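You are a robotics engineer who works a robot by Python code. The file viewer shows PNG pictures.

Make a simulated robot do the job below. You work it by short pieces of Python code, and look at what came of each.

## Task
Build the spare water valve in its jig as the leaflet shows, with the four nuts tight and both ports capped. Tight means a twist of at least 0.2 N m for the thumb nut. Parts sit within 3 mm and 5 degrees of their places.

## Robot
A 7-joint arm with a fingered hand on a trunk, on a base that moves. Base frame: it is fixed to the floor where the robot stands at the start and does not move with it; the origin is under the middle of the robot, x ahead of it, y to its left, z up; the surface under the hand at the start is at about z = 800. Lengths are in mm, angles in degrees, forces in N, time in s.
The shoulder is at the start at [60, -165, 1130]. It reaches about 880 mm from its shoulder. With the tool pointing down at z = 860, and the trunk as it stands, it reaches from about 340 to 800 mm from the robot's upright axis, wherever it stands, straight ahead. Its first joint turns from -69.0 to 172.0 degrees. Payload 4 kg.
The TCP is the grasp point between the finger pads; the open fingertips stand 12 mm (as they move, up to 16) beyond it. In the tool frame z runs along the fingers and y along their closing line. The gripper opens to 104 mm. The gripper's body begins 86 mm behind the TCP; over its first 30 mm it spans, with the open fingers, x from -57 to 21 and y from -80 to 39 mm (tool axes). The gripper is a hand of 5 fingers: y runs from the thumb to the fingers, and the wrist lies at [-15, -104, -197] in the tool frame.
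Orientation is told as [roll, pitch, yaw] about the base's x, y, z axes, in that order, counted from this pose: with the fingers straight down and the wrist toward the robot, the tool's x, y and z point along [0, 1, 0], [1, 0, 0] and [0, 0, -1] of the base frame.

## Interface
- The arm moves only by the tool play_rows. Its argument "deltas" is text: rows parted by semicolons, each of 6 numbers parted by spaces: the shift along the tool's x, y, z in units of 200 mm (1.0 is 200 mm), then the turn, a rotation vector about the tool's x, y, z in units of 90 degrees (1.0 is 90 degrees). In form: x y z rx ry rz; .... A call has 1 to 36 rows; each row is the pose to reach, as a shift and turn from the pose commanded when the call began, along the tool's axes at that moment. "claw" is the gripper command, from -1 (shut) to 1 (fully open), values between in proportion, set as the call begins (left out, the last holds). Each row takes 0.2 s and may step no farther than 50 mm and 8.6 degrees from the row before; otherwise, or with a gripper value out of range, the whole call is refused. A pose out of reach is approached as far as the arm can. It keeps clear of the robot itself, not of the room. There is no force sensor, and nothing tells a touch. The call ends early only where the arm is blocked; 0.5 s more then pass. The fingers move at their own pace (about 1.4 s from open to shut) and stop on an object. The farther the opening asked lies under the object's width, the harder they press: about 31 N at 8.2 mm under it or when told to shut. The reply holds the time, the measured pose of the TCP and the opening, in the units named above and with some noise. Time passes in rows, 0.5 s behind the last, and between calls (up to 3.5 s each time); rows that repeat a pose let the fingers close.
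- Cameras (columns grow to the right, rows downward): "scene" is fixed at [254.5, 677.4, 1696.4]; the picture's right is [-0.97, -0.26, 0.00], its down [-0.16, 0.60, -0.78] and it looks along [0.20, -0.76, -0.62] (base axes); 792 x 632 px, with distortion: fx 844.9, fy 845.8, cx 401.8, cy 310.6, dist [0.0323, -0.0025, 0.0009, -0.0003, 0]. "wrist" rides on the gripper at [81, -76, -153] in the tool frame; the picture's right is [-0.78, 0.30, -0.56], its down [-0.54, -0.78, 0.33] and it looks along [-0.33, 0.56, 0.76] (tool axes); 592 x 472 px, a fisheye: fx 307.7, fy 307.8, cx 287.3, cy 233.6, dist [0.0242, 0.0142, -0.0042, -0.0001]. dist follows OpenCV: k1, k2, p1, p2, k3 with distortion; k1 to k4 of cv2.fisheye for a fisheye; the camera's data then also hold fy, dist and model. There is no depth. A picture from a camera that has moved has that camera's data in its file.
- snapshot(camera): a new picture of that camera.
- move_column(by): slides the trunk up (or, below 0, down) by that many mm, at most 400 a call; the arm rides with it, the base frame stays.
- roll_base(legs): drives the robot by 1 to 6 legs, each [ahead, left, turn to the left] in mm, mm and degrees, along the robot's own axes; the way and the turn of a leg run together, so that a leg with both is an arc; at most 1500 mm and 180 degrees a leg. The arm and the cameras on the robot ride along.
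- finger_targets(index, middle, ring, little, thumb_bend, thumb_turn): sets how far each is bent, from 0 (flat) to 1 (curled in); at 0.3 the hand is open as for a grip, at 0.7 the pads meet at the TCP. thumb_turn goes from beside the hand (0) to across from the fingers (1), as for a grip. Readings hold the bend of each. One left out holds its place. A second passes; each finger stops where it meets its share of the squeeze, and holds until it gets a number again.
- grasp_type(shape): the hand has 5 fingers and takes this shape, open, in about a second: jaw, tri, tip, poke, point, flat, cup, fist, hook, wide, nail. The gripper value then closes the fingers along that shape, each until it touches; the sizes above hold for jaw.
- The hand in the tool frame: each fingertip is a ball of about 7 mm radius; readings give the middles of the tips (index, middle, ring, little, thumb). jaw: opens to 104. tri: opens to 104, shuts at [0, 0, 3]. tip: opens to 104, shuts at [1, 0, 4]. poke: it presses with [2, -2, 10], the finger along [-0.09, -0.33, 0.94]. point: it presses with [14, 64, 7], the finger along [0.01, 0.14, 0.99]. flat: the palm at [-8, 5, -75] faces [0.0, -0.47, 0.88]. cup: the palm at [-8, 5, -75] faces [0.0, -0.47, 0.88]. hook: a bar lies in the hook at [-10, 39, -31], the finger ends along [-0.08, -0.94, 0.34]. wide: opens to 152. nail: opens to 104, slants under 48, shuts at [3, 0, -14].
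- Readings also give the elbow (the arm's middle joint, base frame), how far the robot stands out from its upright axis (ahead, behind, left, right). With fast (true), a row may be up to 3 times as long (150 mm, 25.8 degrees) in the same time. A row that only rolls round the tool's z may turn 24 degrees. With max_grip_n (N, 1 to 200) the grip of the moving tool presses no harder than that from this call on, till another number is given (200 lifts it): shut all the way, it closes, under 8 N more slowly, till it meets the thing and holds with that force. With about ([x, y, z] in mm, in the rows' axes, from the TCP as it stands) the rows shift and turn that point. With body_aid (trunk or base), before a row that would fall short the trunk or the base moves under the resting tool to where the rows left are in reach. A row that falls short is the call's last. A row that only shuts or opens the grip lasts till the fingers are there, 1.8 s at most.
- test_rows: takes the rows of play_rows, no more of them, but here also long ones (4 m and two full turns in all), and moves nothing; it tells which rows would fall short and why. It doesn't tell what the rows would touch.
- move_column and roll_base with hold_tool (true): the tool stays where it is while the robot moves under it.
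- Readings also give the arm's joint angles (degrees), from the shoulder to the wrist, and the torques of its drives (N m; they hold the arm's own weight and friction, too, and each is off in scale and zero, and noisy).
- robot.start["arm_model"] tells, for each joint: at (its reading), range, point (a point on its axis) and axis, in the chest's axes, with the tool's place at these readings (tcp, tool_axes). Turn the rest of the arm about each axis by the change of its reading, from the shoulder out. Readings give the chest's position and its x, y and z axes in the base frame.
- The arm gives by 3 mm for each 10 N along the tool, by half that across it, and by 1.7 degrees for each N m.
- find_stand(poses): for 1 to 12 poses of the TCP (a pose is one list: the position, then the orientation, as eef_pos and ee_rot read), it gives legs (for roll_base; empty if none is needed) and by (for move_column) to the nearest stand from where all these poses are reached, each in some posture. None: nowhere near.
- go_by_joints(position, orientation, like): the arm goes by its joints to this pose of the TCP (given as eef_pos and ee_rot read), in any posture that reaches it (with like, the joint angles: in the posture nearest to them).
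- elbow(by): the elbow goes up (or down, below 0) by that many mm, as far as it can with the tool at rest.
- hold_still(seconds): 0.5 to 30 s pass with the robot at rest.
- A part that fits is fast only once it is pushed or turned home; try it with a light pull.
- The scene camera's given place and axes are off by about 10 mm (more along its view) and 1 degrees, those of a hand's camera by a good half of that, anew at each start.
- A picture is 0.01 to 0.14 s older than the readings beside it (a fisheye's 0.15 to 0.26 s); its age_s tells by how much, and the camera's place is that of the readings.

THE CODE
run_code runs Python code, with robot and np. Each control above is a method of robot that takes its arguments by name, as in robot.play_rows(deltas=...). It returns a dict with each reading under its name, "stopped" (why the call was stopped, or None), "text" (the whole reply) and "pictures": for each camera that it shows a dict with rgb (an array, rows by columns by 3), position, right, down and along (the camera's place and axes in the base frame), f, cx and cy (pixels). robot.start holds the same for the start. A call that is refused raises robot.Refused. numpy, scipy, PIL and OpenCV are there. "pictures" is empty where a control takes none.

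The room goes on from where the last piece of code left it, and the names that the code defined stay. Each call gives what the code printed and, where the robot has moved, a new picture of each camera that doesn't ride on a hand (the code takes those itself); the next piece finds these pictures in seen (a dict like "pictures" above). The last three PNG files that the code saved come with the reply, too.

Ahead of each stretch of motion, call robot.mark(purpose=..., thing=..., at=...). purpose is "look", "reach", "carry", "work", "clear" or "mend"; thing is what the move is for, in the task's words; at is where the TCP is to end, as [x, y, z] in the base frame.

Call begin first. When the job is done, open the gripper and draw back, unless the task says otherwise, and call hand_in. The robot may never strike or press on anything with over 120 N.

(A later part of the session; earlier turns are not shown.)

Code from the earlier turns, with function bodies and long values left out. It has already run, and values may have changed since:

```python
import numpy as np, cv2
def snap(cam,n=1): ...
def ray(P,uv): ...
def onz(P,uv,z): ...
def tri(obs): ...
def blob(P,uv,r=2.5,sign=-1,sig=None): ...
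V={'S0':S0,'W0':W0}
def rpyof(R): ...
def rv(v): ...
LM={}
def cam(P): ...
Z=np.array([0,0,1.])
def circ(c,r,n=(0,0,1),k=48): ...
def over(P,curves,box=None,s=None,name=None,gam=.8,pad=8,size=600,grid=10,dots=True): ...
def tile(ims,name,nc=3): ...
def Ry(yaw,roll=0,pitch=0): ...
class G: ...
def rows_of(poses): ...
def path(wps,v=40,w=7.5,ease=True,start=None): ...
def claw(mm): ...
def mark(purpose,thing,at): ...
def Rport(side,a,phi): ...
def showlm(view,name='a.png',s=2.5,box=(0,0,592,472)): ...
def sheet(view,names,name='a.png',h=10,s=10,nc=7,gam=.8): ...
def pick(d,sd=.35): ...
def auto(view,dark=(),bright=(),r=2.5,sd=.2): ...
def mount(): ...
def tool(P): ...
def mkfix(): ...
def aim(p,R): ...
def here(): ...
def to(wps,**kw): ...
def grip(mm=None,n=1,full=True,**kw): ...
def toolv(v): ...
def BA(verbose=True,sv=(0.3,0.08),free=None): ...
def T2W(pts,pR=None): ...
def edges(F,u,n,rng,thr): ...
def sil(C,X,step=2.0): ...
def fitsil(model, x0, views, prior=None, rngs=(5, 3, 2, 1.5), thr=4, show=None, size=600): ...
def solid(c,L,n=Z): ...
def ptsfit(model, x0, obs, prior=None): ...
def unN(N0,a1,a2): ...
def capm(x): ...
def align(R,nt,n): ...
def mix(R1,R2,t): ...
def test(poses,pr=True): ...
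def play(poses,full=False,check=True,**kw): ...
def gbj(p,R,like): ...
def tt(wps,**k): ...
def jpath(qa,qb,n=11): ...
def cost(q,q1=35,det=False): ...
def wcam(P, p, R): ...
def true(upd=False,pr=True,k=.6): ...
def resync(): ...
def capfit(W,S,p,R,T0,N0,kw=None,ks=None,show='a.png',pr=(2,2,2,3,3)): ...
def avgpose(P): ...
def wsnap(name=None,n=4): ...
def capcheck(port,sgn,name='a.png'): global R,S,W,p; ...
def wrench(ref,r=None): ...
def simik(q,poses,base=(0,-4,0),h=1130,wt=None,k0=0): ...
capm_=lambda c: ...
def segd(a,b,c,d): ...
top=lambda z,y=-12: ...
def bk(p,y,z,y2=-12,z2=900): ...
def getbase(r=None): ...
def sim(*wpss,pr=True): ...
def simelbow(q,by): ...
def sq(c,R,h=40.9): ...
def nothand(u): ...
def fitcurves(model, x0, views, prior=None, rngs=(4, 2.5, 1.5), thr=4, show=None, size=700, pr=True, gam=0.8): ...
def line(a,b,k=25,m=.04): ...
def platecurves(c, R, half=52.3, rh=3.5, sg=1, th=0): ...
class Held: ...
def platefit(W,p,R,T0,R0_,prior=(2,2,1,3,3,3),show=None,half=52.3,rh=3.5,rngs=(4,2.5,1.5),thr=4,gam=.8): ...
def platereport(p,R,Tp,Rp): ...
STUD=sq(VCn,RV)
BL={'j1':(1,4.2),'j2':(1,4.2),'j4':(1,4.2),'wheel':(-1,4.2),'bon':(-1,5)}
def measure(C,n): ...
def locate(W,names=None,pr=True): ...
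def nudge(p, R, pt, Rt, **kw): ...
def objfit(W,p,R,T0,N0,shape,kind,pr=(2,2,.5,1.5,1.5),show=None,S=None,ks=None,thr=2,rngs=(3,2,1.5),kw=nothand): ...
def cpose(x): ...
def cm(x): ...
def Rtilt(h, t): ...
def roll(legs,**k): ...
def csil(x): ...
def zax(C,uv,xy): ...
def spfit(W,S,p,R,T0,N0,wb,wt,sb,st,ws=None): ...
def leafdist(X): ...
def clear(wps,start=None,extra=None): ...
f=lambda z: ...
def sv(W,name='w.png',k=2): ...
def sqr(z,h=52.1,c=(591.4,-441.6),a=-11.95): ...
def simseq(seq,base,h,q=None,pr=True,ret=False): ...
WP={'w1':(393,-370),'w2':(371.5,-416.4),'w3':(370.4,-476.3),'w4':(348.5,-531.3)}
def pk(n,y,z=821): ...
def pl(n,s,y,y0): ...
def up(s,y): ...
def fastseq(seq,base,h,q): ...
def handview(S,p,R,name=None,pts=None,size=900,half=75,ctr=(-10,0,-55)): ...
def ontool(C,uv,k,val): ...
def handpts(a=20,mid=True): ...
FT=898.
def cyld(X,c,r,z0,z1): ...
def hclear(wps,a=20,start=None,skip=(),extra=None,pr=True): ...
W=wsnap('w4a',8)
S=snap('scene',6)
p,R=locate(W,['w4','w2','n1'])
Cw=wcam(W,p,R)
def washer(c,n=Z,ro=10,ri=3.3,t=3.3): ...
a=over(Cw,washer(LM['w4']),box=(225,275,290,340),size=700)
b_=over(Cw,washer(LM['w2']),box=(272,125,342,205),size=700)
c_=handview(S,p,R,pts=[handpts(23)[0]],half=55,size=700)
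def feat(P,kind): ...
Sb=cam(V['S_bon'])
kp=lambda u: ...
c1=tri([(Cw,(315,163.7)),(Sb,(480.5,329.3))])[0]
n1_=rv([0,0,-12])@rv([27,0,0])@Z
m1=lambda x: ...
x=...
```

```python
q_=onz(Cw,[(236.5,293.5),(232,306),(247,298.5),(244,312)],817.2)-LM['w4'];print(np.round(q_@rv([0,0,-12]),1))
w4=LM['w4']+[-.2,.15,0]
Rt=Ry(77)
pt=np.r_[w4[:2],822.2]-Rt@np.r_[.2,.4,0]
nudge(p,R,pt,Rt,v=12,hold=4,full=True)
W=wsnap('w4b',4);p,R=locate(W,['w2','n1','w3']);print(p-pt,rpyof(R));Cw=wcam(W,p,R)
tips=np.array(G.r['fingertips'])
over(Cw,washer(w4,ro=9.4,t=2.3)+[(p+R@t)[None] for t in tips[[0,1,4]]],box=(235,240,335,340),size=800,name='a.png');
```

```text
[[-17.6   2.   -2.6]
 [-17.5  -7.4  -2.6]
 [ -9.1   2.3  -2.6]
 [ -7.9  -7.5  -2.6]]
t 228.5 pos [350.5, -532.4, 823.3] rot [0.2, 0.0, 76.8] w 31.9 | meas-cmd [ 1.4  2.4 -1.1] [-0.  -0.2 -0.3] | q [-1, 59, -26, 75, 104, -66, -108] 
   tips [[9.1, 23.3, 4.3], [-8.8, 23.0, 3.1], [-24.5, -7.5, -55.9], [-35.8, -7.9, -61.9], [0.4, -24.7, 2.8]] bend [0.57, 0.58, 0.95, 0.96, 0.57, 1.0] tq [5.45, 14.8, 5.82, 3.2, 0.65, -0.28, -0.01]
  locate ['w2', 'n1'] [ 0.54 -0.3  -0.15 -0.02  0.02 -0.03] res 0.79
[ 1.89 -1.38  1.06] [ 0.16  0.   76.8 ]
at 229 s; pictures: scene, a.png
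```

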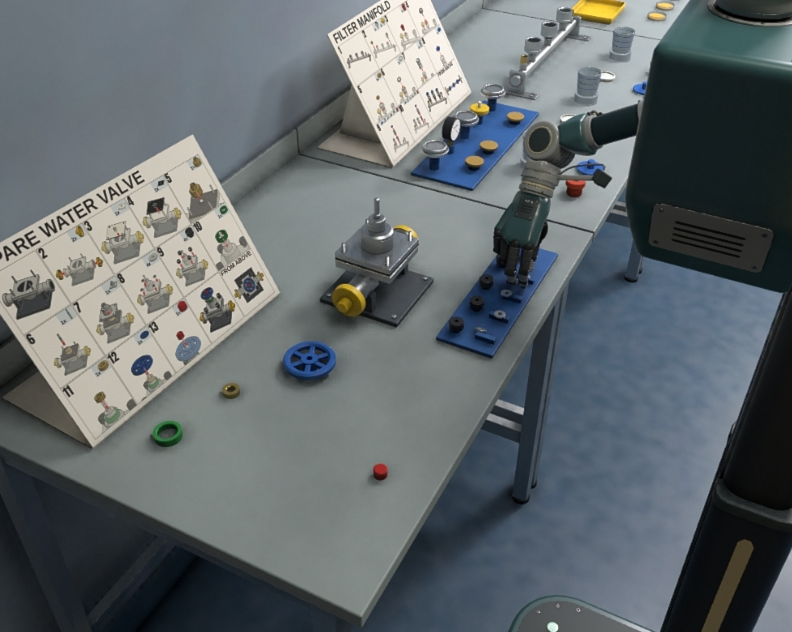

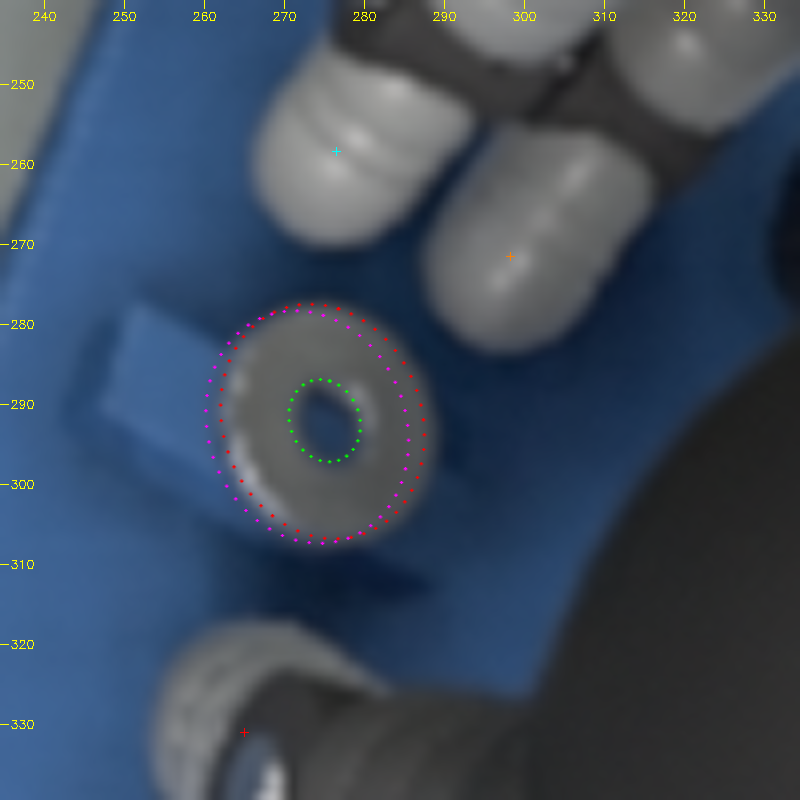

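```python
nudge(p,R,pt+[.3,0,-.2],Rt,v=12,hold=1)
grip(13,n=1,max_grip_n=5)
hold=lambda n=2:play([(G.cp,G.cR)]*n)
W=wsnap('w4c',4);p,R=locate(W,['w2','n1','w3']);print(p-pt,rpyof(R));Cw=wcam(W,p,R)
tips=np.array(G.r['fingertips'])
over(Cw,washer(w4,ro=9.4,t=2.3)+[(p+R@t)[None] for t in tips[[0,1,4]]],box=(235,240,335,340),size=800,name='a.png');
```

```text
t 229.3 pos [347.7, -532.4, 822.0] rot [0.2, 0.0, 76.8] w 31.9 | meas-cmd [ 0.1  1.  -1.1] [ 0.  -0.  -0.5] | q [-1, 59, -26, 75, 104, -66, -108] 
t 231.0 pos [347.6, -532.6, 822.1] rot [0.2, 0.0, 76.8] w 15.1 | meas-cmd [ 0.   0.8 -1. ] [ 0.  -0.  -0.5] | q [-1, 59, -26, 75, 104, -66, -108] 
   tips [[8.2, 12.8, 3.5], [-8.5, 13.4, 4.0], [-25.4, -6.4, -60.7], [-36.5, -8.1, -67.0], [0.3, -13.0, 2.1]] bend [0.67, 0.65, 0.99, 1.0, 0.65, 1.0] tq [5.82, 14.17, 5.73, 2.92, 0.66, -0.38, -0.02]
  locate ['w2', 'n1'] [-0.09  0.31  0.04 -0.01  0.01  0.01] res 0.90
[-0.96 -1.21 -0.18] [ 0.18  0.02 76.83]
at 231 s; pictures: scene, a.png
```

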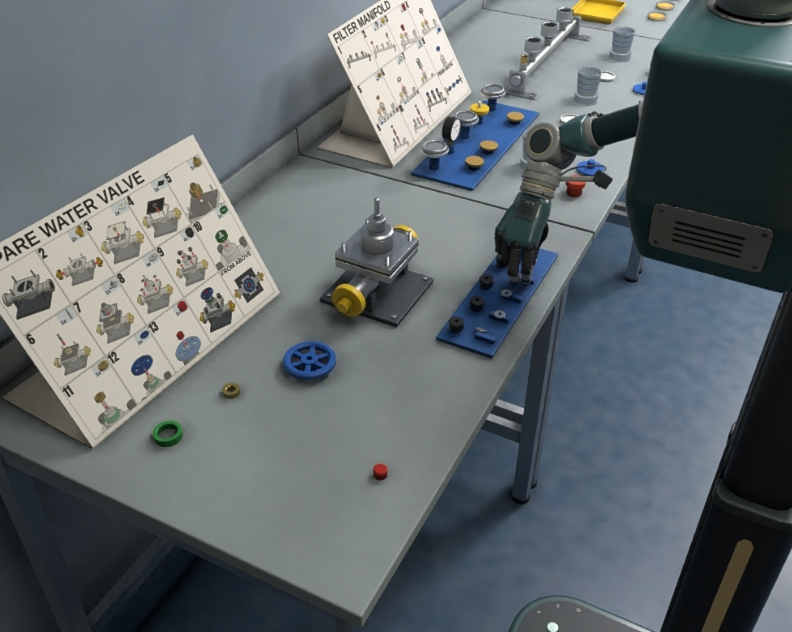

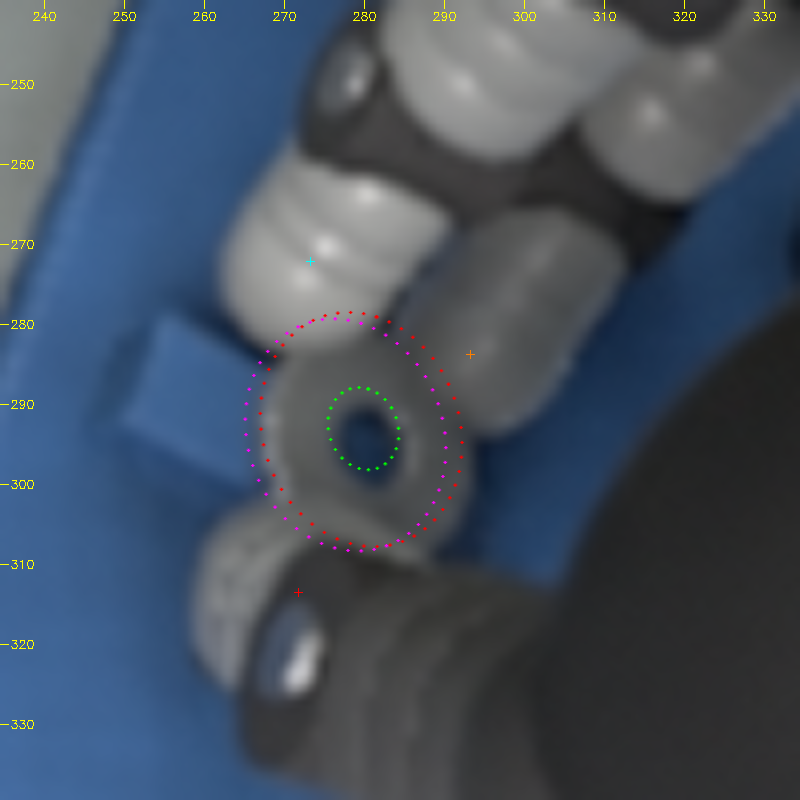

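```python
mark('carry','washer',[623,-490,913])
pc,Rc=here()
to([(pc+[0,0,25],Rc)],v=8,hold=3,full=True)
W=wsnap('w4d',4);p,R=locate(W,['w2','n1','w3']);Cw=wcam(W,p,R)
tips=np.array(G.r['fingertips'])
Tw=np.array([0,1.,2.2])
over(Cw,washer(p+R@Tw,ro=9.4,t=2.3)+[(p+R@t)[None] for t in tips[[0,1,4]]],box=(245,255,315,325),size=800,name='a.png');
S=snap('scene',6);handview(S,p,R,'b.png',pts=[circ(Tw,9.4)],half=20,size=700,ctr=(0,0,0));
```

```text
t 233.1 pos [346.6, -532.4, 847.3] rot [0.2, 0.0, 76.8] w 13.4 | meas-cmd [-1.   1.  -0.8] [ 0.  -0.  -0.5] | q [-3, 63, -24, 80, 105, -65, -106] 
   tips [[9.1, 11.9, 2.8], [-9.0, 14.0, 3.8], [-25.3, -6.5, -58.8], [-36.6, -6.0, -65.9], [0.2, -14.6, 3.4]] bend [0.67, 0.65, 0.97, 0.98, 0.65, 1.0] tq [5.52, 14.12, 5.87, 2.57, 0.68, -0.31, -0.03]
  locate ['w2', 'n1'] [ 0.35  0.05  0.14 -0.    0.01 -0.02] res 1.11
at 233 s; pictures: scene, a.png, b.png
```

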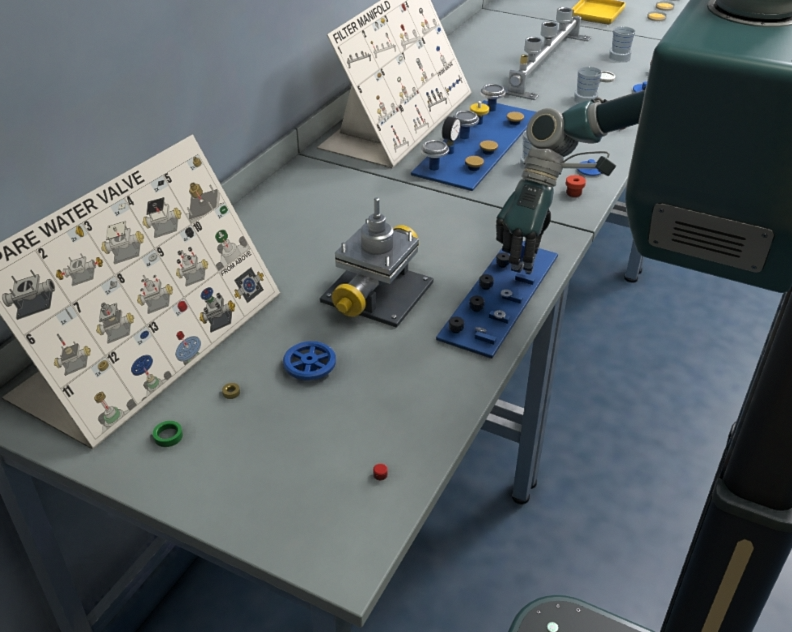

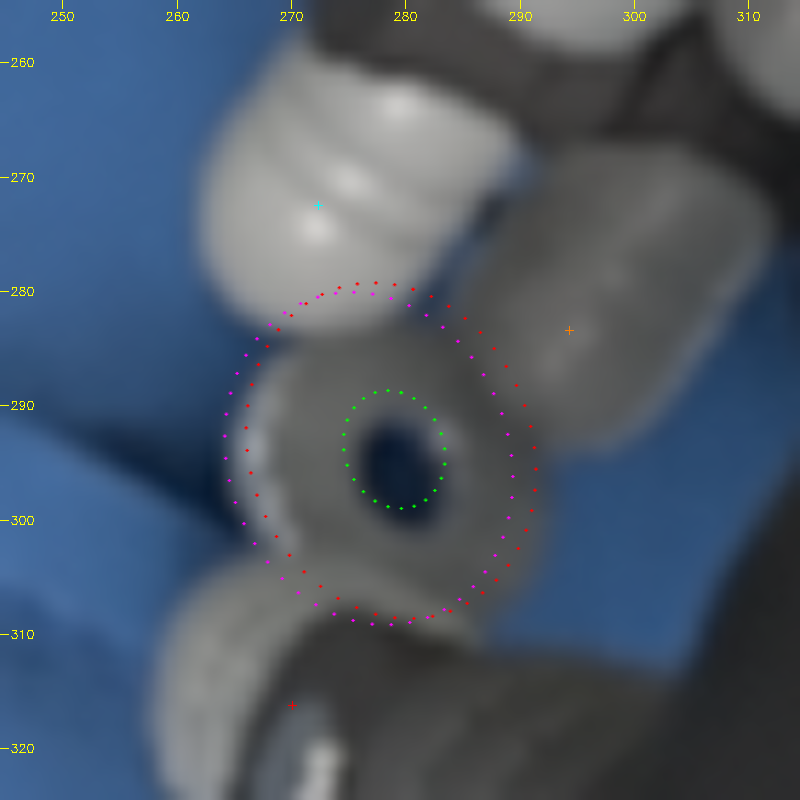

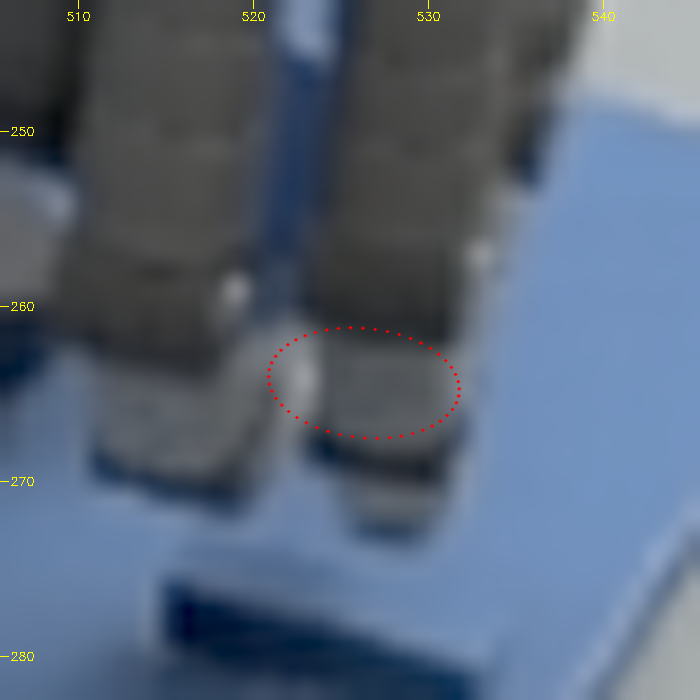

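```python
def hole(W,uv=(279.8,296),zt=3.5,sign=-1):
    Ct=wcam(W,np.zeros(3),np.eye(3));u=blob(Ct,uv,4.5,sign);d=ray(Ct,u)[0];o=Ct['position'];return o+d*(zt-o[2])/d[2],u
Tw,u=hole(W);print(Tw,u)
ST=np.c_[STUD[:,:2],np.full(4,914.5)]
Rt=Ry(42)
g=lambda i,dz,Rt,Tw:ST[i]+[0,0,dz]-Rt@Tw
wps=[(np.r_[375,-535,895],Ry(72)),(np.r_[520,-535,962],Ry(52)),(g(3,42,Rt,Tw)+[-8,-8,0],Rt),(g(3,36,Rt,Tw),Rt),(g(3,22,Rt,Tw),Rt)]
hclear(wps,a=14);sim(wps)
to(wps,v=35,w=7,hold=4,full=True)
W=wsnap('fr1',6);sv(W)
p,R=locate(W,['j1','j2','wheel','n1','n2','n3','n4']);Cw=wcam(W,p,R)
def studc(i): return [circ(ST[i],2.5,k=16),circ(np.r_[ST[i][:2],FT],2.5,k=16)]
over(Cw,washer(p+R@(Tw-[0,0,1.15]),ro=9.4,t=2.3)+studc(3),box=(235,265,305,335),size=800,name='a.png');print(p+R@Tw-ST[3])
```

```text
[-1.24  0.11  3.5 ] [279.04 296.32]
  clearance [(np.float64(16.7), 'dome', 'ix', [622, -489, 940]), (np.float64(18.0), 'FR', 'md', [622, -489, 940]), (np.float64(19.1), 'dome2', 'ix', [622, -489, 940])]
  0      [36, 42, -34, 66, 82, -62, -56] margin j6 48  elbz 1175 sp 200 elb [239, -525, 1175]
t 236.5 pos [621.5, -491.9, 941.7] rot [0.0, 0.0, 42.3] w 12.5 | meas-cmd [ 0.6 -0.8  0.6] [-0.  -0.2  0. ] | q [36, 43, -35, 67, 82, -62, -56] 
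   tips [[9.0, 12.3, 3.9], [-9.0, 14.0, 3.8], [-24.7, -6.5, -57.3], [-36.3, -8.3, -62.6], [-0.1, -15.4, 3.2]] bend [0.66, 0.64, 0.96, 0.97, 0.66, 1.0] tq [14.13, 9.18, 6.31, 4.65, 0.57, 0.3, -0.1]
  locate ['j1', 'j2', 'wheel'] [ 0.4   0.43  0.07  0.01 -0.01 -0.06] res 0.37
[-0.53 -2.43 23.16]
at 237 s; pictures: scene, w.png, a.png
```

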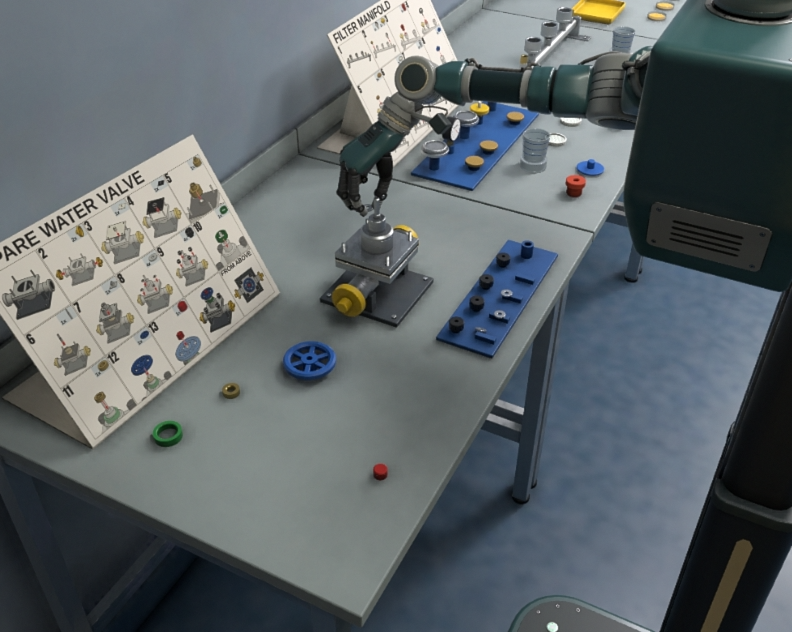

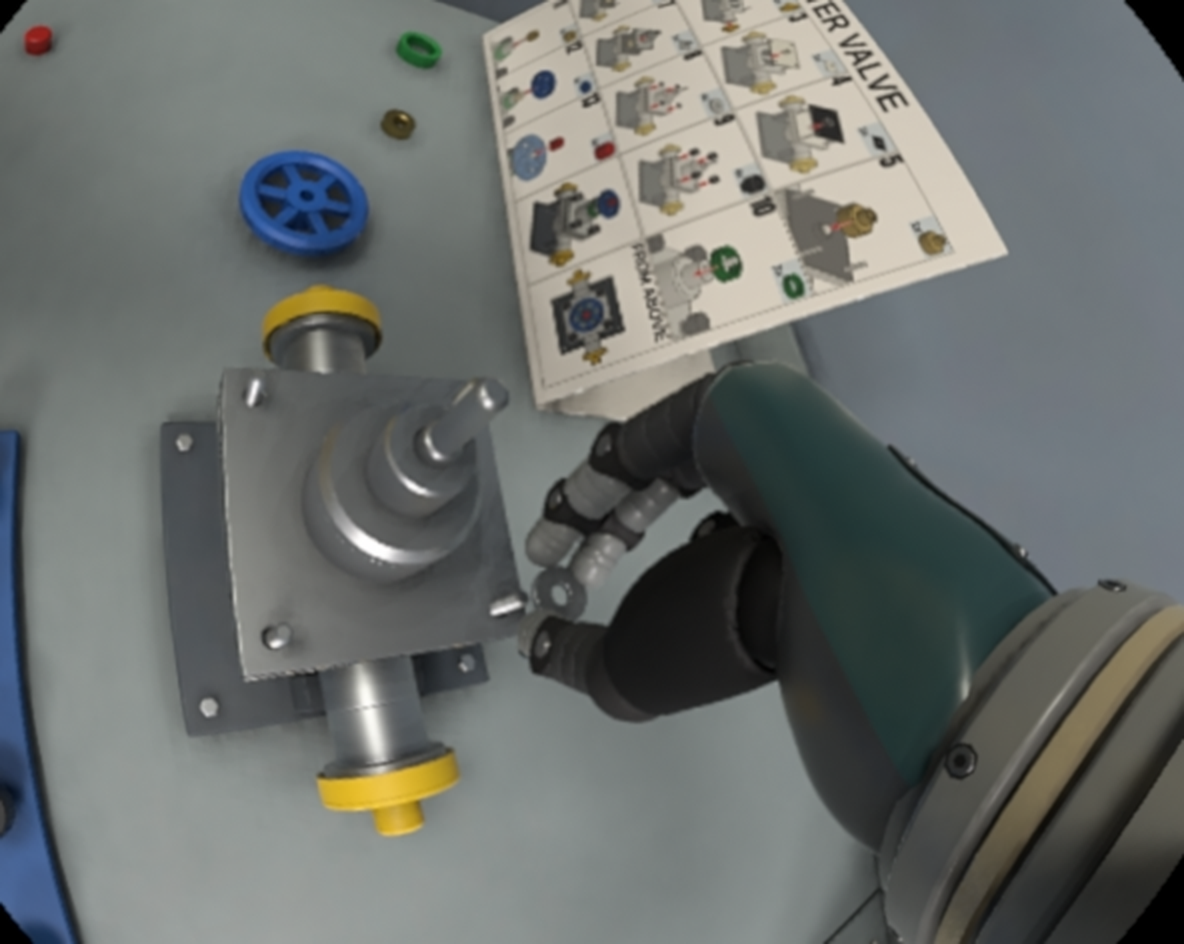

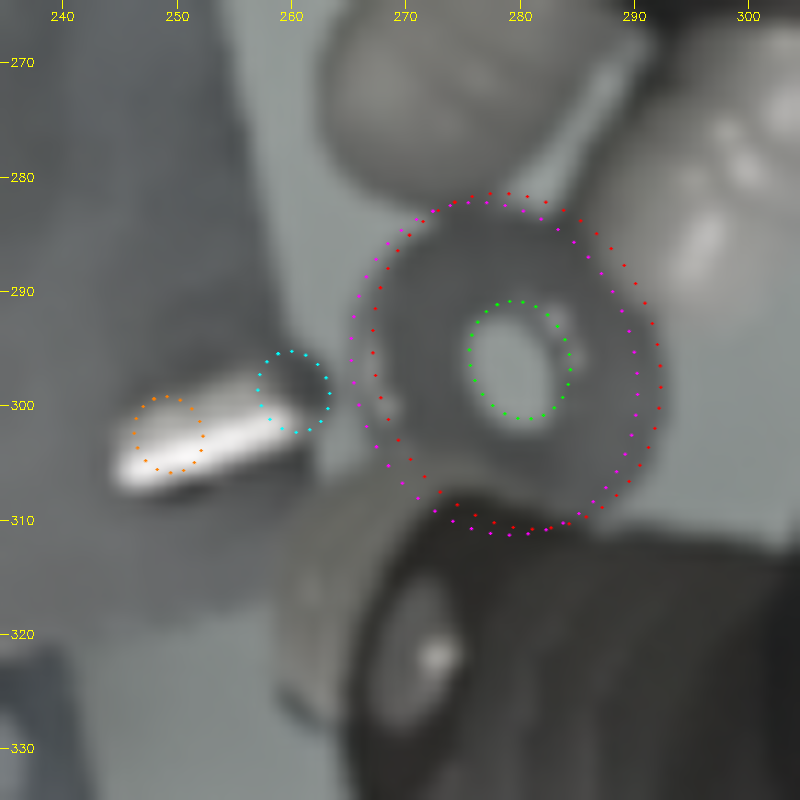

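```python
Tw,u=hole(W,sign=1);print(Tw,u)
st=onz(Cw,(260.3,299.4),914.5)[0];print(st-ST[3])
tg=(st*.7+ST[3]*.3)
G.op=p-G.cp; G.oR=R@G.cR.T
Rt=R.copy()
to([(tg+[0,0,14]-Rt@Tw,Rt),(tg+[0,0,3.5]-Rt@Tw,Rt)],v=7,hold=4)
LMS=['j1','j2','wheel','n1','n2','n3','n4']
def look(i,tg,name='a.png',sign=None,show=True):
    global W,p,R,Cw
    W=wsnap(None,6);p,R=locate(W,LMS);Cw=wcam(W,p,R)
    if show: over(Cw,washer(p+R@(Tw-[0,0,1.15]),ro=9.4,t=2.3)+[circ(tg,2.5,k=16),circ(np.r_[tg[:2],FT],2.5,k=16)],box=(250,270,305,325),size=800,name=name,gam=.7)
    print('washer - stud',np.round(p+R@Tw-tg,2))
look(3,tg)
```

```text
[-1.63 -0.23  3.5 ] [279.38 297.07]
[-0.14 -0.42  0.  ]
t 238.4 pos [621.5, -488.0, 921.0] rot [0.0, 0.0, 42.3] w 12.5 | meas-cmd [ 0.2  0.5 -0.5] [-0.  -0.2  0. ] | q [35, 41, -35, 65, 82, -60, -58] 
  locate ['j1', 'j2', 'wheel'] [ 0.47 -0.26  0.22 -0.01 -0.01 -0.04] res 0.39
washer - stud [-0.59  1.18  3.22]
at 238 s; pictures: scene, a.png
```

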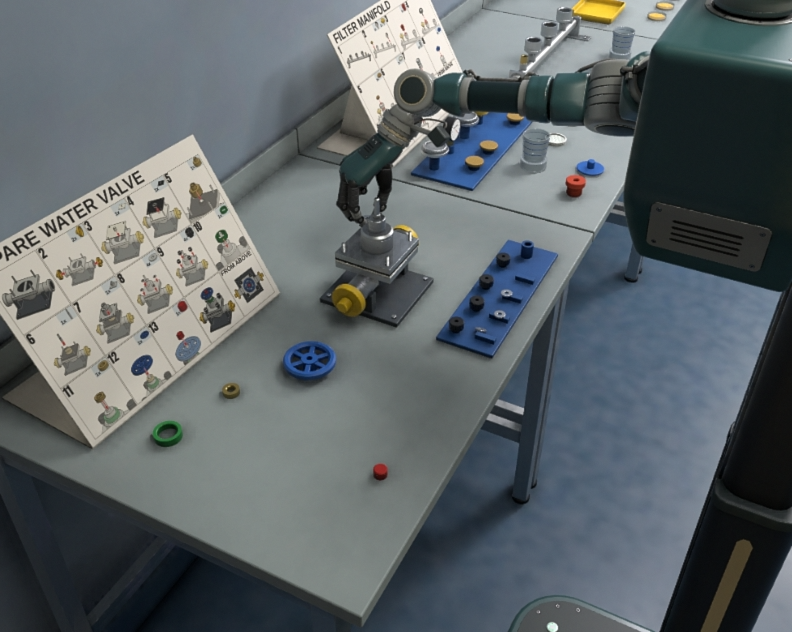

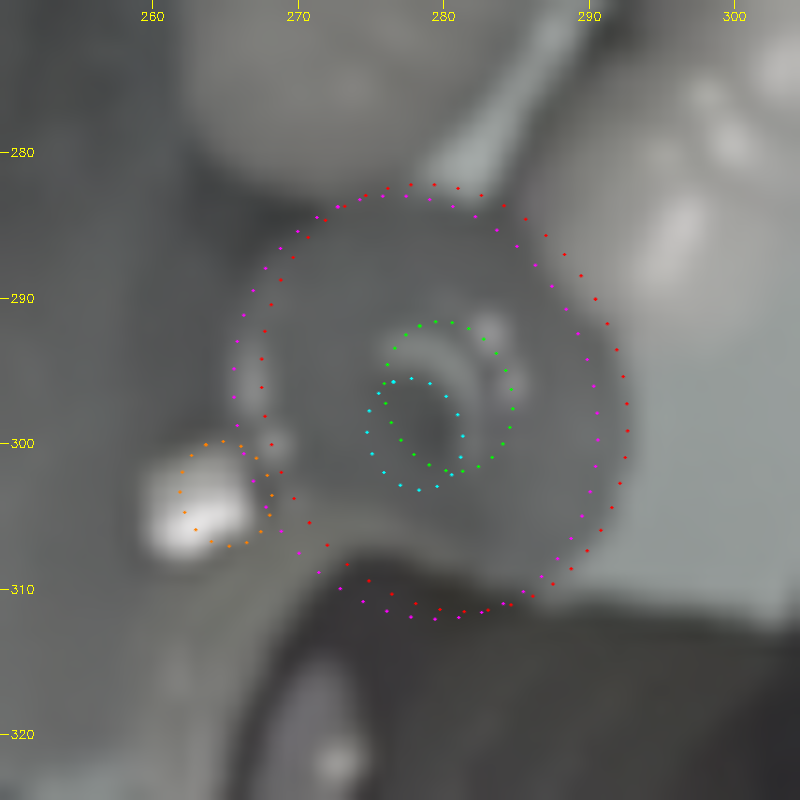

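```python
def corr_(e,dz=0,k=.6,hold=4):
    play([(G.cp-k*np.r_[e[:2],0]+[0,0,dz],G.cR)]*(1+hold))
e=p+R@Tw-tg
corr_(e,-1.2,.55)
look(3,tg)
```

```text
t 239.5 pos [621.8, -488.5, 920.3] rot [0.0, 0.0, 42.3] w 12.5 | meas-cmd [0.2 0.6 0. ] [-0.  -0.2  0. ] | q [35, 41, -35, 65, 82, -60, -58] 
  locate ['j1', 'j2', 'wheel'] [-0.03 -0.07  0.18 -0.    0.01 -0.04] res 0.47
washer - stud [-0.51  0.63  2.12]
at 240 s; pictures: scene, a.png
```

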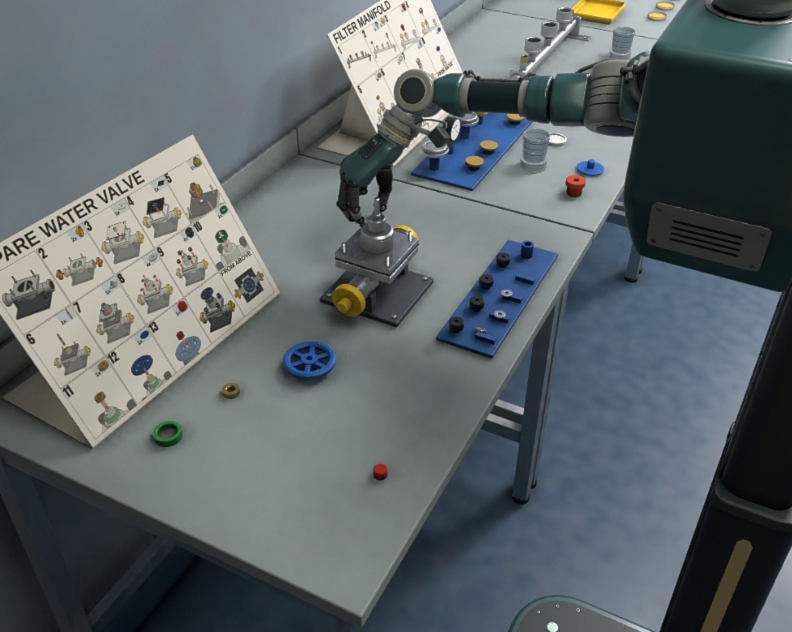

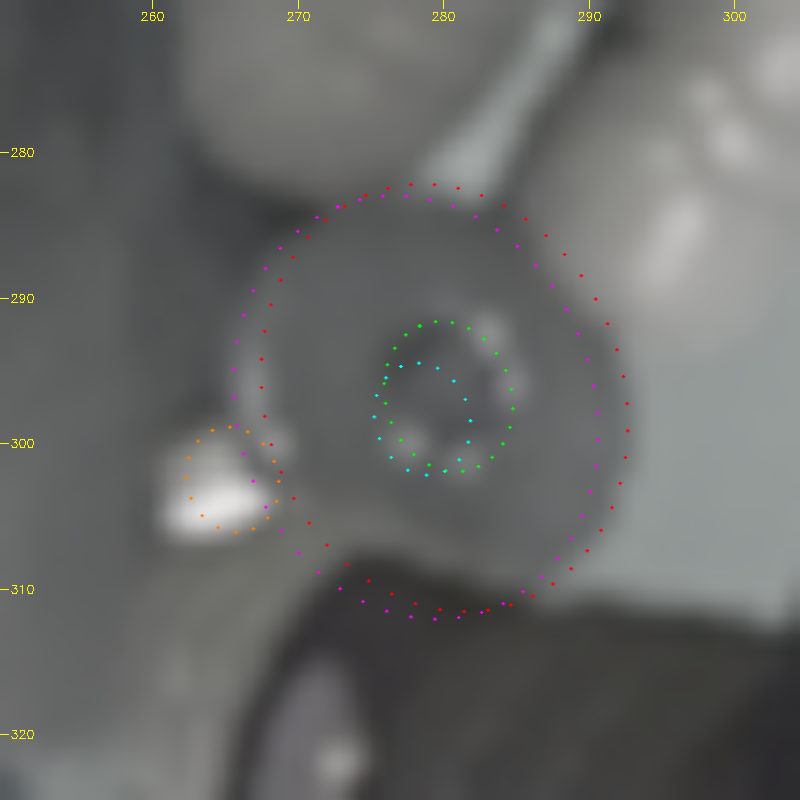

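```python
c0=G.cp+[.5,-.35,0]
play([(c0+[0,0,-z],G.cR) for z in (.3,1.5,3,5,7,8,8,8,8)])
look(3,tg)
```

```text
t 241.4 pos [621.3, -488.5, 912.6] rot [0.0, 0.0, 42.3] w 12.4 | meas-cmd [-0.8  1.   0.3] [-0.  -0.2  0. ] | q [35, 41, -35, 63, 82, -60, -59] 
  locate ['j1', 'j2', 'wheel'] [ 0.59  0.27 -0.06 -0.01 -0.01 -0.07] res 0.34
washer - stud [-0.19  0.34 -4.87]
at 241 s; pictures: scene, a.png
```

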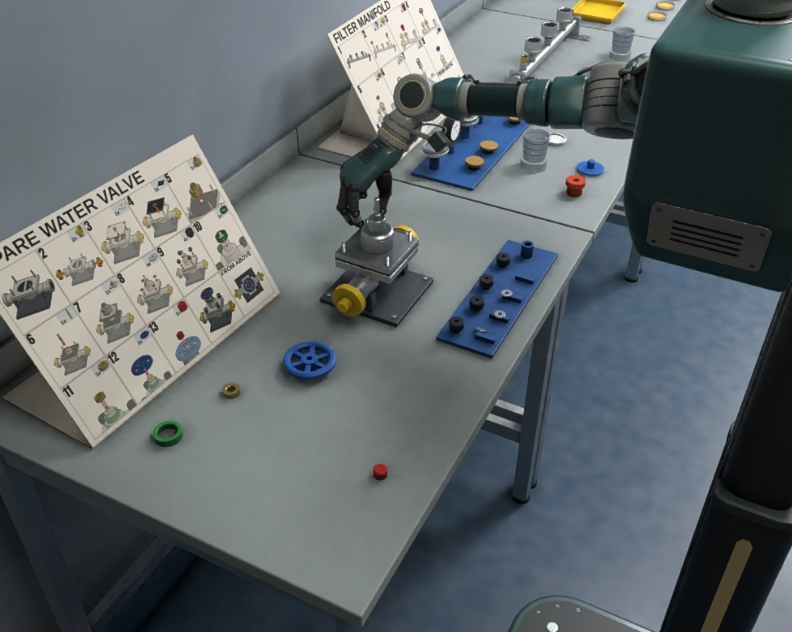

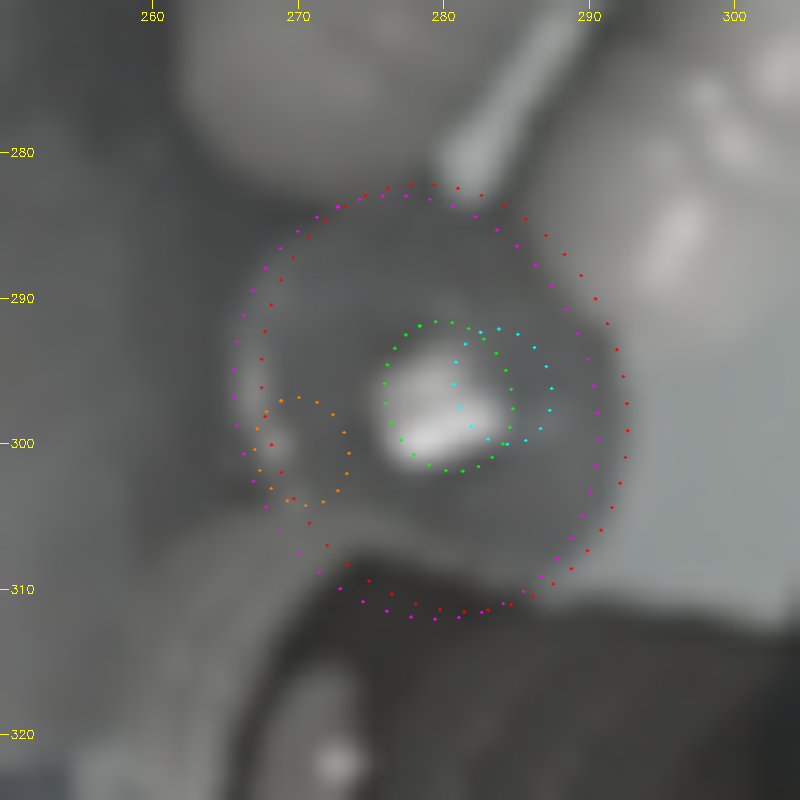

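```python
mark('clear','washer',[622,-489,945])
grip(26,n=1,full=False,max_grip_n=20)
pc,Rc=here()
to([(pc+[0,0,32],Rc)],v=20,hold=2)
W=wsnap();p,R=locate(W,LMS);Cw=wcam(W,p,R)
a=over(Cw,washer(np.r_[ST[3][:2],FT+2.3],ro=9.4,t=2.3),box=(220,275,280,335),size=600,gam=.7);tile([a],'b.png')
mark('reach','washer',[370.4,-476.3,822])
G.op=np.zeros(3);G.oR=np.eye(3)
wps=[(np.r_[595,-525,960],Ry(48)),(np.r_[470,-515,950],Ry(65)),(np.r_[WP['w3'],875],Ry(77)),(np.r_[WP['w3'],846],Ry(77))]
hclear(wps,a=22)
to(wps,v=40,w=7.5,hold=4,claw=claw(31))
W=wsnap('w3a',6);p,R=locate(W,['w2','n1','w3','n3']);Cw=wcam(W,p,R);print(p)
def fitw(n,Cw,kp=None,show='a.png'):
    x=fitsil(lambda x:[solid(LM[n]+[x[0],x[1],0],[(0,9.4),(-2,9.4)])],[0,0],[(Cw,'grey',1,kp)],prior=[2,2],rngs=(2.5,1.5,1.5),thr=2)
    c=LM[n]+[x[0],x[1],0]
    if show: over(Cw,washer(c,ro=9.4,t=2.3),pad=22,size=700,name=show)
    return c
wc=fitw('w3',Cw,kp)
```

```text
t 242.8 pos [621.3, -488.7, 912.7] rot [0.0, 0.0, 42.3] w 24.3 | meas-cmd [-0.8  0.8  0.4] [-0.  -0.2  0. ] | q [35, 41, -35, 63, 82, -60, -59] 
t 244.0 pos [624.5, -490.2, 944.1] rot [0.0, 0.0, 42.3] w 25.0 | meas-cmd [ 2.4 -0.7 -0.2] [-0.  -0.2  0. ] | q [36, 43, -35, 68, 81, -62, -55] 
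  locate ['j1', 'j2', 'wheel'] [ 0.32 -0.14  0.17 -0.01 -0.   -0.04] res 0.42
  clearance [(np.float64(21.1), 'dome', 'ix', [618, -495, 947]), (np.float64(22.2), 'dome2', 'ix', [618, -495, 947]), (np.float64(23.0), 'n2', 'md', [370, -476, 846])]
t 246.9 pos [368.9, -474.0, 845.5] rot [-0.4, -0.3, 76.9] w 28.4 | meas-cmd [-1.5  2.3 -0.5] [ 0.2 -0.5 -0.1] | q [-1, 60, -28, 87, 100, -61, -97] 
  locate ['w2'] [ 0.18  0.23  0.25  0.01 -0.   -0.  ] res 0.09
[ 369.45 -474.41  845.35]
  fit [0.52 0.83] [(61, 0.13)]
at 247 s; pictures: scene, b.png, a.png
```

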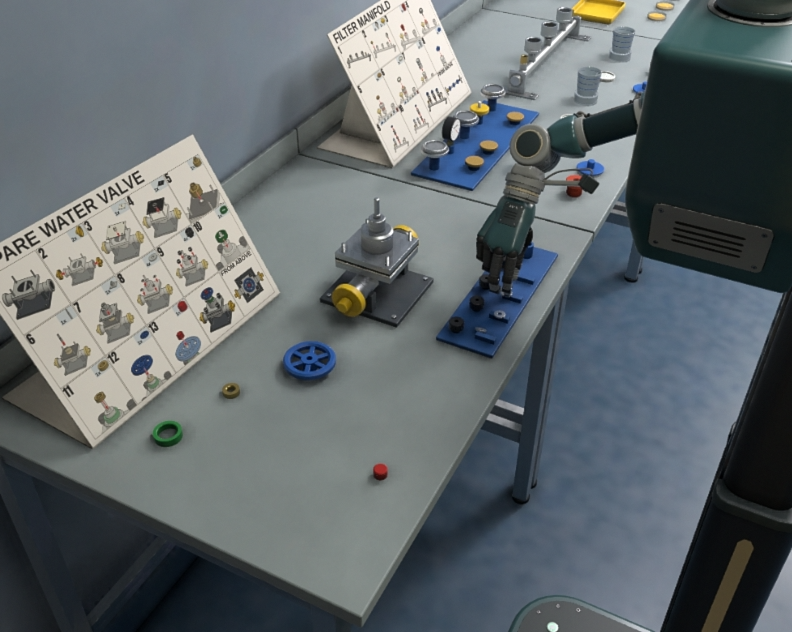

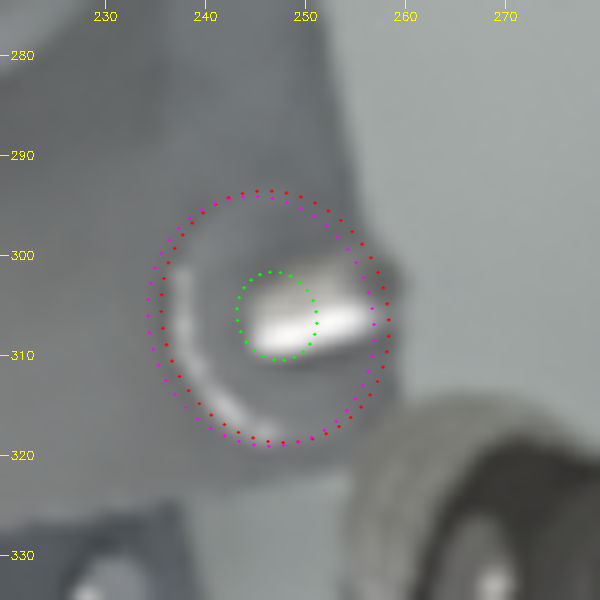

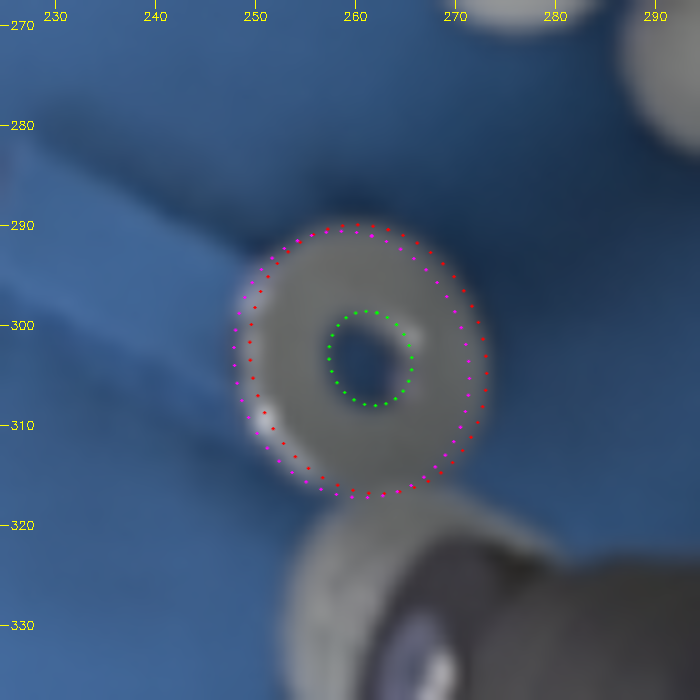

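```python
def pickw(wc,yaw=77,names=('w2','n1')):
    global W,p,R,Cw,Tw
    Rt=Ry(yaw);pt=np.r_[wc[:2],822.0]-Rt@np.r_[-.5,0,0]
    G.op=p-G.cp; G.oR=R@G.cR.T
    to([(pt+[0,0,12],Rt),(pt,Rt)],v=9,hold=3)
    W=wsnap(None,4);p,R=locate(W,list(names));e=p-pt;print('err',np.round(e,1))
    return e
e=pickw(wc)
if np.abs(e[:2]).max()>1.8 or abs(e[2])>.9:
    play([(G.cp-e*[.6,.6,.8],G.cR)]*2)
grip(12.5,n=2,max_grip_n=5)
W=wsnap(None,4);p,R=locate(W,['w2','n1']);Cw=wcam(W,p,R);zt=p[2]-818.6;print(zt)
Tw,u=hole(W,zt=zt);print(Tw,u)
over(Cw,washer(p+R@(Tw-[0,0,1.15]),ro=9.4,t=2.3),box=(245,255,315,325),size=700,name='a.png');
```

```text
t 248.4 pos [371.6, -476.3, 821.7] rot [0.1, 0.0, 76.9] w 28.4 | meas-cmd [ 0.2  0.9 -0.9] [ 0.2 -0.4 -0.2] | q [1, 57, -30, 82, 98, -62, -99] 
  locate ['w2'] [ 0.11  0.87  0.69  0.01 -0.   -0.  ] res 0.31
err [ 0.8 -0.   0.5]
t 249.7 pos [371.5, -476.4, 821.8] rot [0.1, 0.0, 76.9] w 12.5 | meas-cmd [ 0.1  0.8 -0.8] [ 0.2 -0.4 -0.2] | q [1, 57, -30, 82, 98, -62, -99] 
   tips [[8.7, 13.5, 3.3], [-8.2, 14.4, 3.6], [-24.6, -6.8, -56.1], [-35.7, -7.3, -62.3], [0.7, -15.6, 3.1]] bend [0.64, 0.65, 0.95, 0.96, 0.65, 1.0] tq [6.48, 12.72, 5.97, 3.76, 0.65, -0.22, -0.01]
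  locate ['w2'] [ 0.5   0.64  0.76  0.02 -0.   -0.01] res 0.28
4.091095228748259
[0.33 1.55 4.09] [277.27 293.38]
at 250 s; pictures: scene, a.png
```

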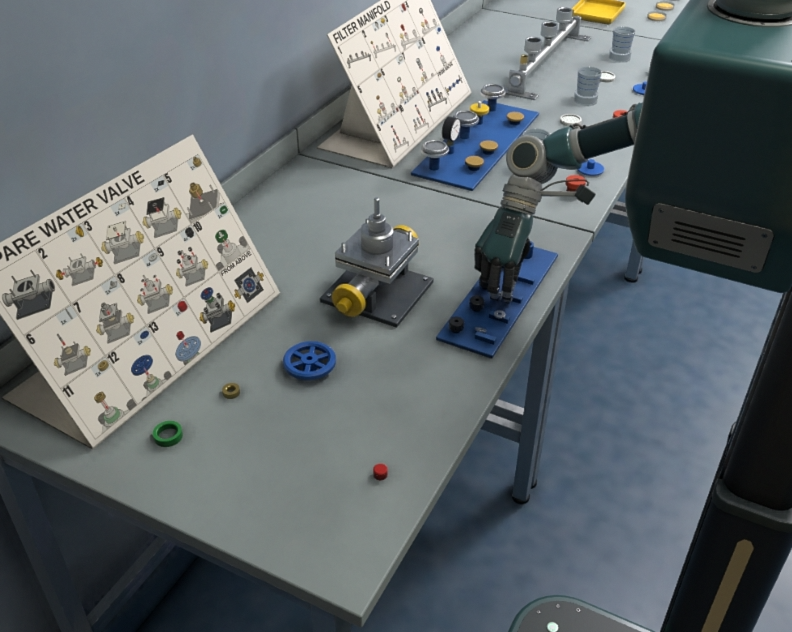

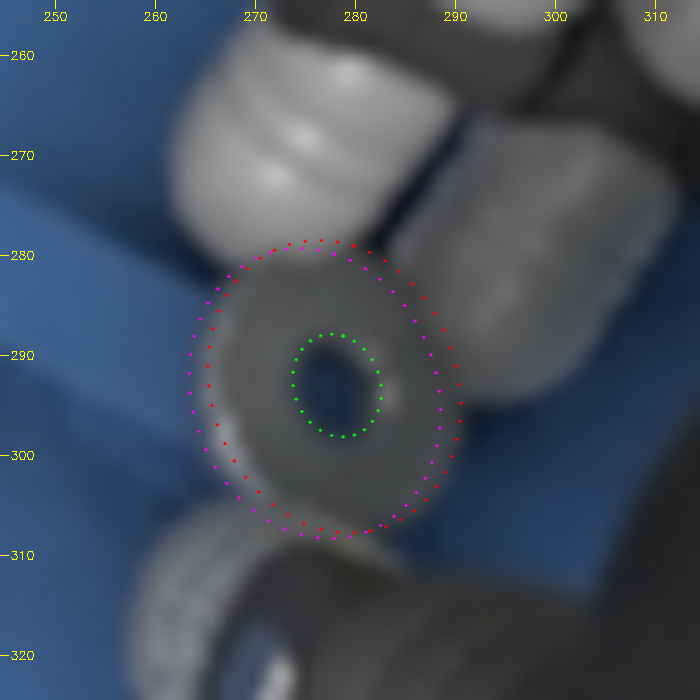

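```python
mark('carry','washer',[640,-410,913])
grip(9,n=1,max_grip_n=5)
pc,Rc=here()
G.op=np.zeros(3);G.oR=np.eye(3)
Rt=Ry(95);Tw=np.array([0,1.,3.8])
wps=[(G.cp+[0,0,20],G.cR),(np.r_[420,-430,920],Ry(79)),(np.r_[540,-350,962],Ry(86)),(np.r_[625,-362,962],Ry(94)),(g(0,42,Rt,Tw)+[0,6,0],Rt),(g(0,36,Rt,Tw),Rt),(g(0,22,Rt,Tw),Rt)]
hclear(wps,a=14);sim(wps);clear(wps)
wps2=[(G.cp+[0,0,20],G.cR),(np.r_[420,-455,930],Ry(79)),(np.r_[540,-420,1012],Ry(86)),(np.r_[625,-405,1012],Ry(94)),(g(0,75,Rt,Tw),Rt),(g(0,22,Rt,Tw),Rt)]
hclear(wps2,a=14);sim(wps2);clear(wps2)
```

```text
t 250.8 pos [371.5, -476.4, 821.7] rot [0.1, 0.0, 76.9] w 12.5 | meas-cmd [ 0.1  0.8 -0.9] [ 0.2 -0.4 -0.2] | q [1, 57, -30, 82, 98, -61, -99] 
   tips [[8.7, 13.5, 3.3], [-8.7, 10.6, 2.9], [-24.2, -6.2, -60.1], [-36.4, -7.8, -65.0], [-0.2, -12.1, 1.9]] bend [0.65, 0.68, 0.98, 0.99, 0.65, 1.0] tq [6.54, 12.89, 5.41, 3.64, 0.63, -0.27, 0.03]
  clearance [(np.float64(17.3), 'n2', 'md', [371, -477, 831]), (np.float64(18.1), 'FL', 'ix', [640, -411, 940]), (np.float64(20.7), 'dome', 'th', [640, -411, 940])]
  0      [55, 24, -45, 37, 85, -90, -106] margin j6 25  elbz 1163 sp 172 elb [356, -455, 1204]
leaflet clearance [313.0, 339.0, 210.0, 234.0, 199.0, 181.0, 150.0, 254.0, 264.0]
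  clearance [(np.float64(13.8), 'sp2', 'th', [592, -411, 1012]), (np.float64(17.3), 'n2', 'md', [371, -477, 831]), (np.float64(18.1), 'FL', 'ix', [640, -411, 940])]
  0      [55, 24, -45, 37, 85, -90, -106] margin j6 21  elbz 1192 sp 173 elb [356, -455, 1204]
leaflet clearance [313.0, 339.0, 210.0, 234.0, 199.0, 181.0, 150.0, 254.0, 264.0]
at 251 s; pictures: scene
```

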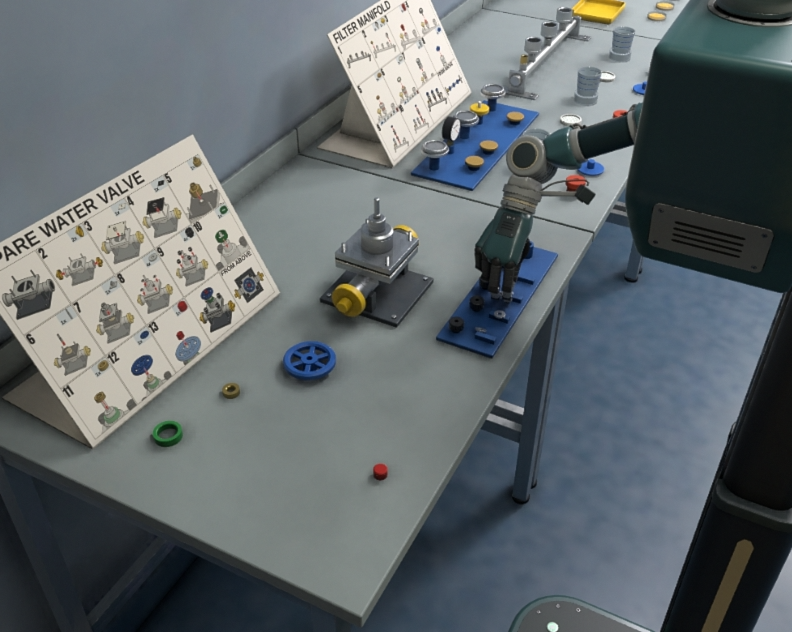

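```python
W=wsnap(None,6);p,R=locate(W,['w2','n1']);Cw=wcam(W,p,R)
Tw,u=hole(W,zt=3.8);print(Tw,u)
over(Cw,washer(p+R@(Tw-[0,0,1.15]),ro=9.4,t=2.3),box=(245,255,315,325),size=700,name='a.png');
```

```text
locate ['w2'] [ 0.45  0.63  0.72  0.02 -0.   -0.01] res 0.25
[1.34 1.58 3.8 ] [276.26 292.52]
at 251 s; pictures: a.png
```

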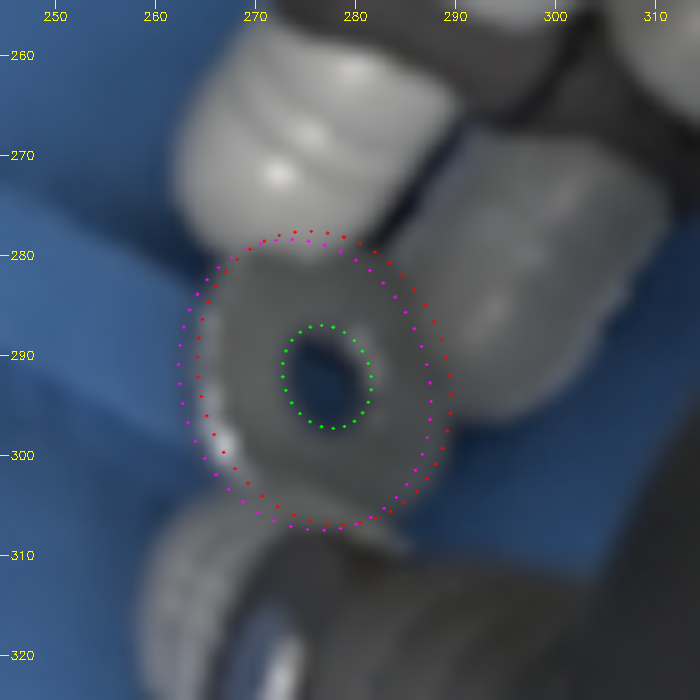

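```python
Tw=np.array([1.3,1.6,3.8])
wps=[(G.cp+[0,0,20],G.cR),(np.r_[420,-430,920],Ry(79)),(np.r_[540,-360,962],Ry(86)),(np.r_[620,-370,962],Ry(94)),(g(0,42,Rt,Tw)+[0,6,0],Rt),(g(0,36,Rt,Tw),Rt),(g(0,22,Rt,Tw),Rt)]
hclear(wps,a=14)
ps=[(G.cp+[0,0,z],G.cR) for z in (3,10)]
G_=G.cp.copy()
play(ps+path(wps,v=35,w=7,start=ps[-1])+[(wps[-1][0],Rt)]*4,full=True)
W=wsnap('fl1',6);sv(W)
p,R=locate(W,LMS);Cw=wcam(W,p,R)
over(Cw,washer(p+R@(Tw-[0,0,1.15]),ro=9.4,t=2.3)+studc(0),box=(235,265,305,335),size=800,name='a.png');print(p+R@Tw-ST[0])
```

```text
clearance [(np.float64(17.3), 'n2', 'md', [371, -477, 831]), (np.float64(17.4), 'FL', 'ix', [641, -412, 940]), (np.float64(21.8), 'dome', 'th', [641, -412, 940])]
t 254.8 pos [642.6, -411.9, 940.0] rot [-0.2, 0.1, 94.6] w 11.0 | meas-cmd [ 1.2 -0.4 -0.3] [-0.1 -0.2 -0.4] | q [54, 25, -44, 39, 84, -90, -105] 
   tips [[9.2, 12.7, 3.9], [-8.8, 9.9, 3.0], [-25.0, -5.7, -62.4], [-35.9, -6.1, -68.4], [-1.2, -12.5, 2.7]] bend [0.66, 0.69, 1.0, 1.0, 0.65, 1.0] tq [17.97, 4.25, 4.27, 4.78, 0.73, -0.3, 0.02]
  locate ['j2', 'wheel', 'n1'] [-0.58 -0.45  0.59 -0.01  0.06 -0.02] res 0.54
[ 0.68 -0.77 22.04]
at 255 s; pictures: scene, w.png, a.png
```

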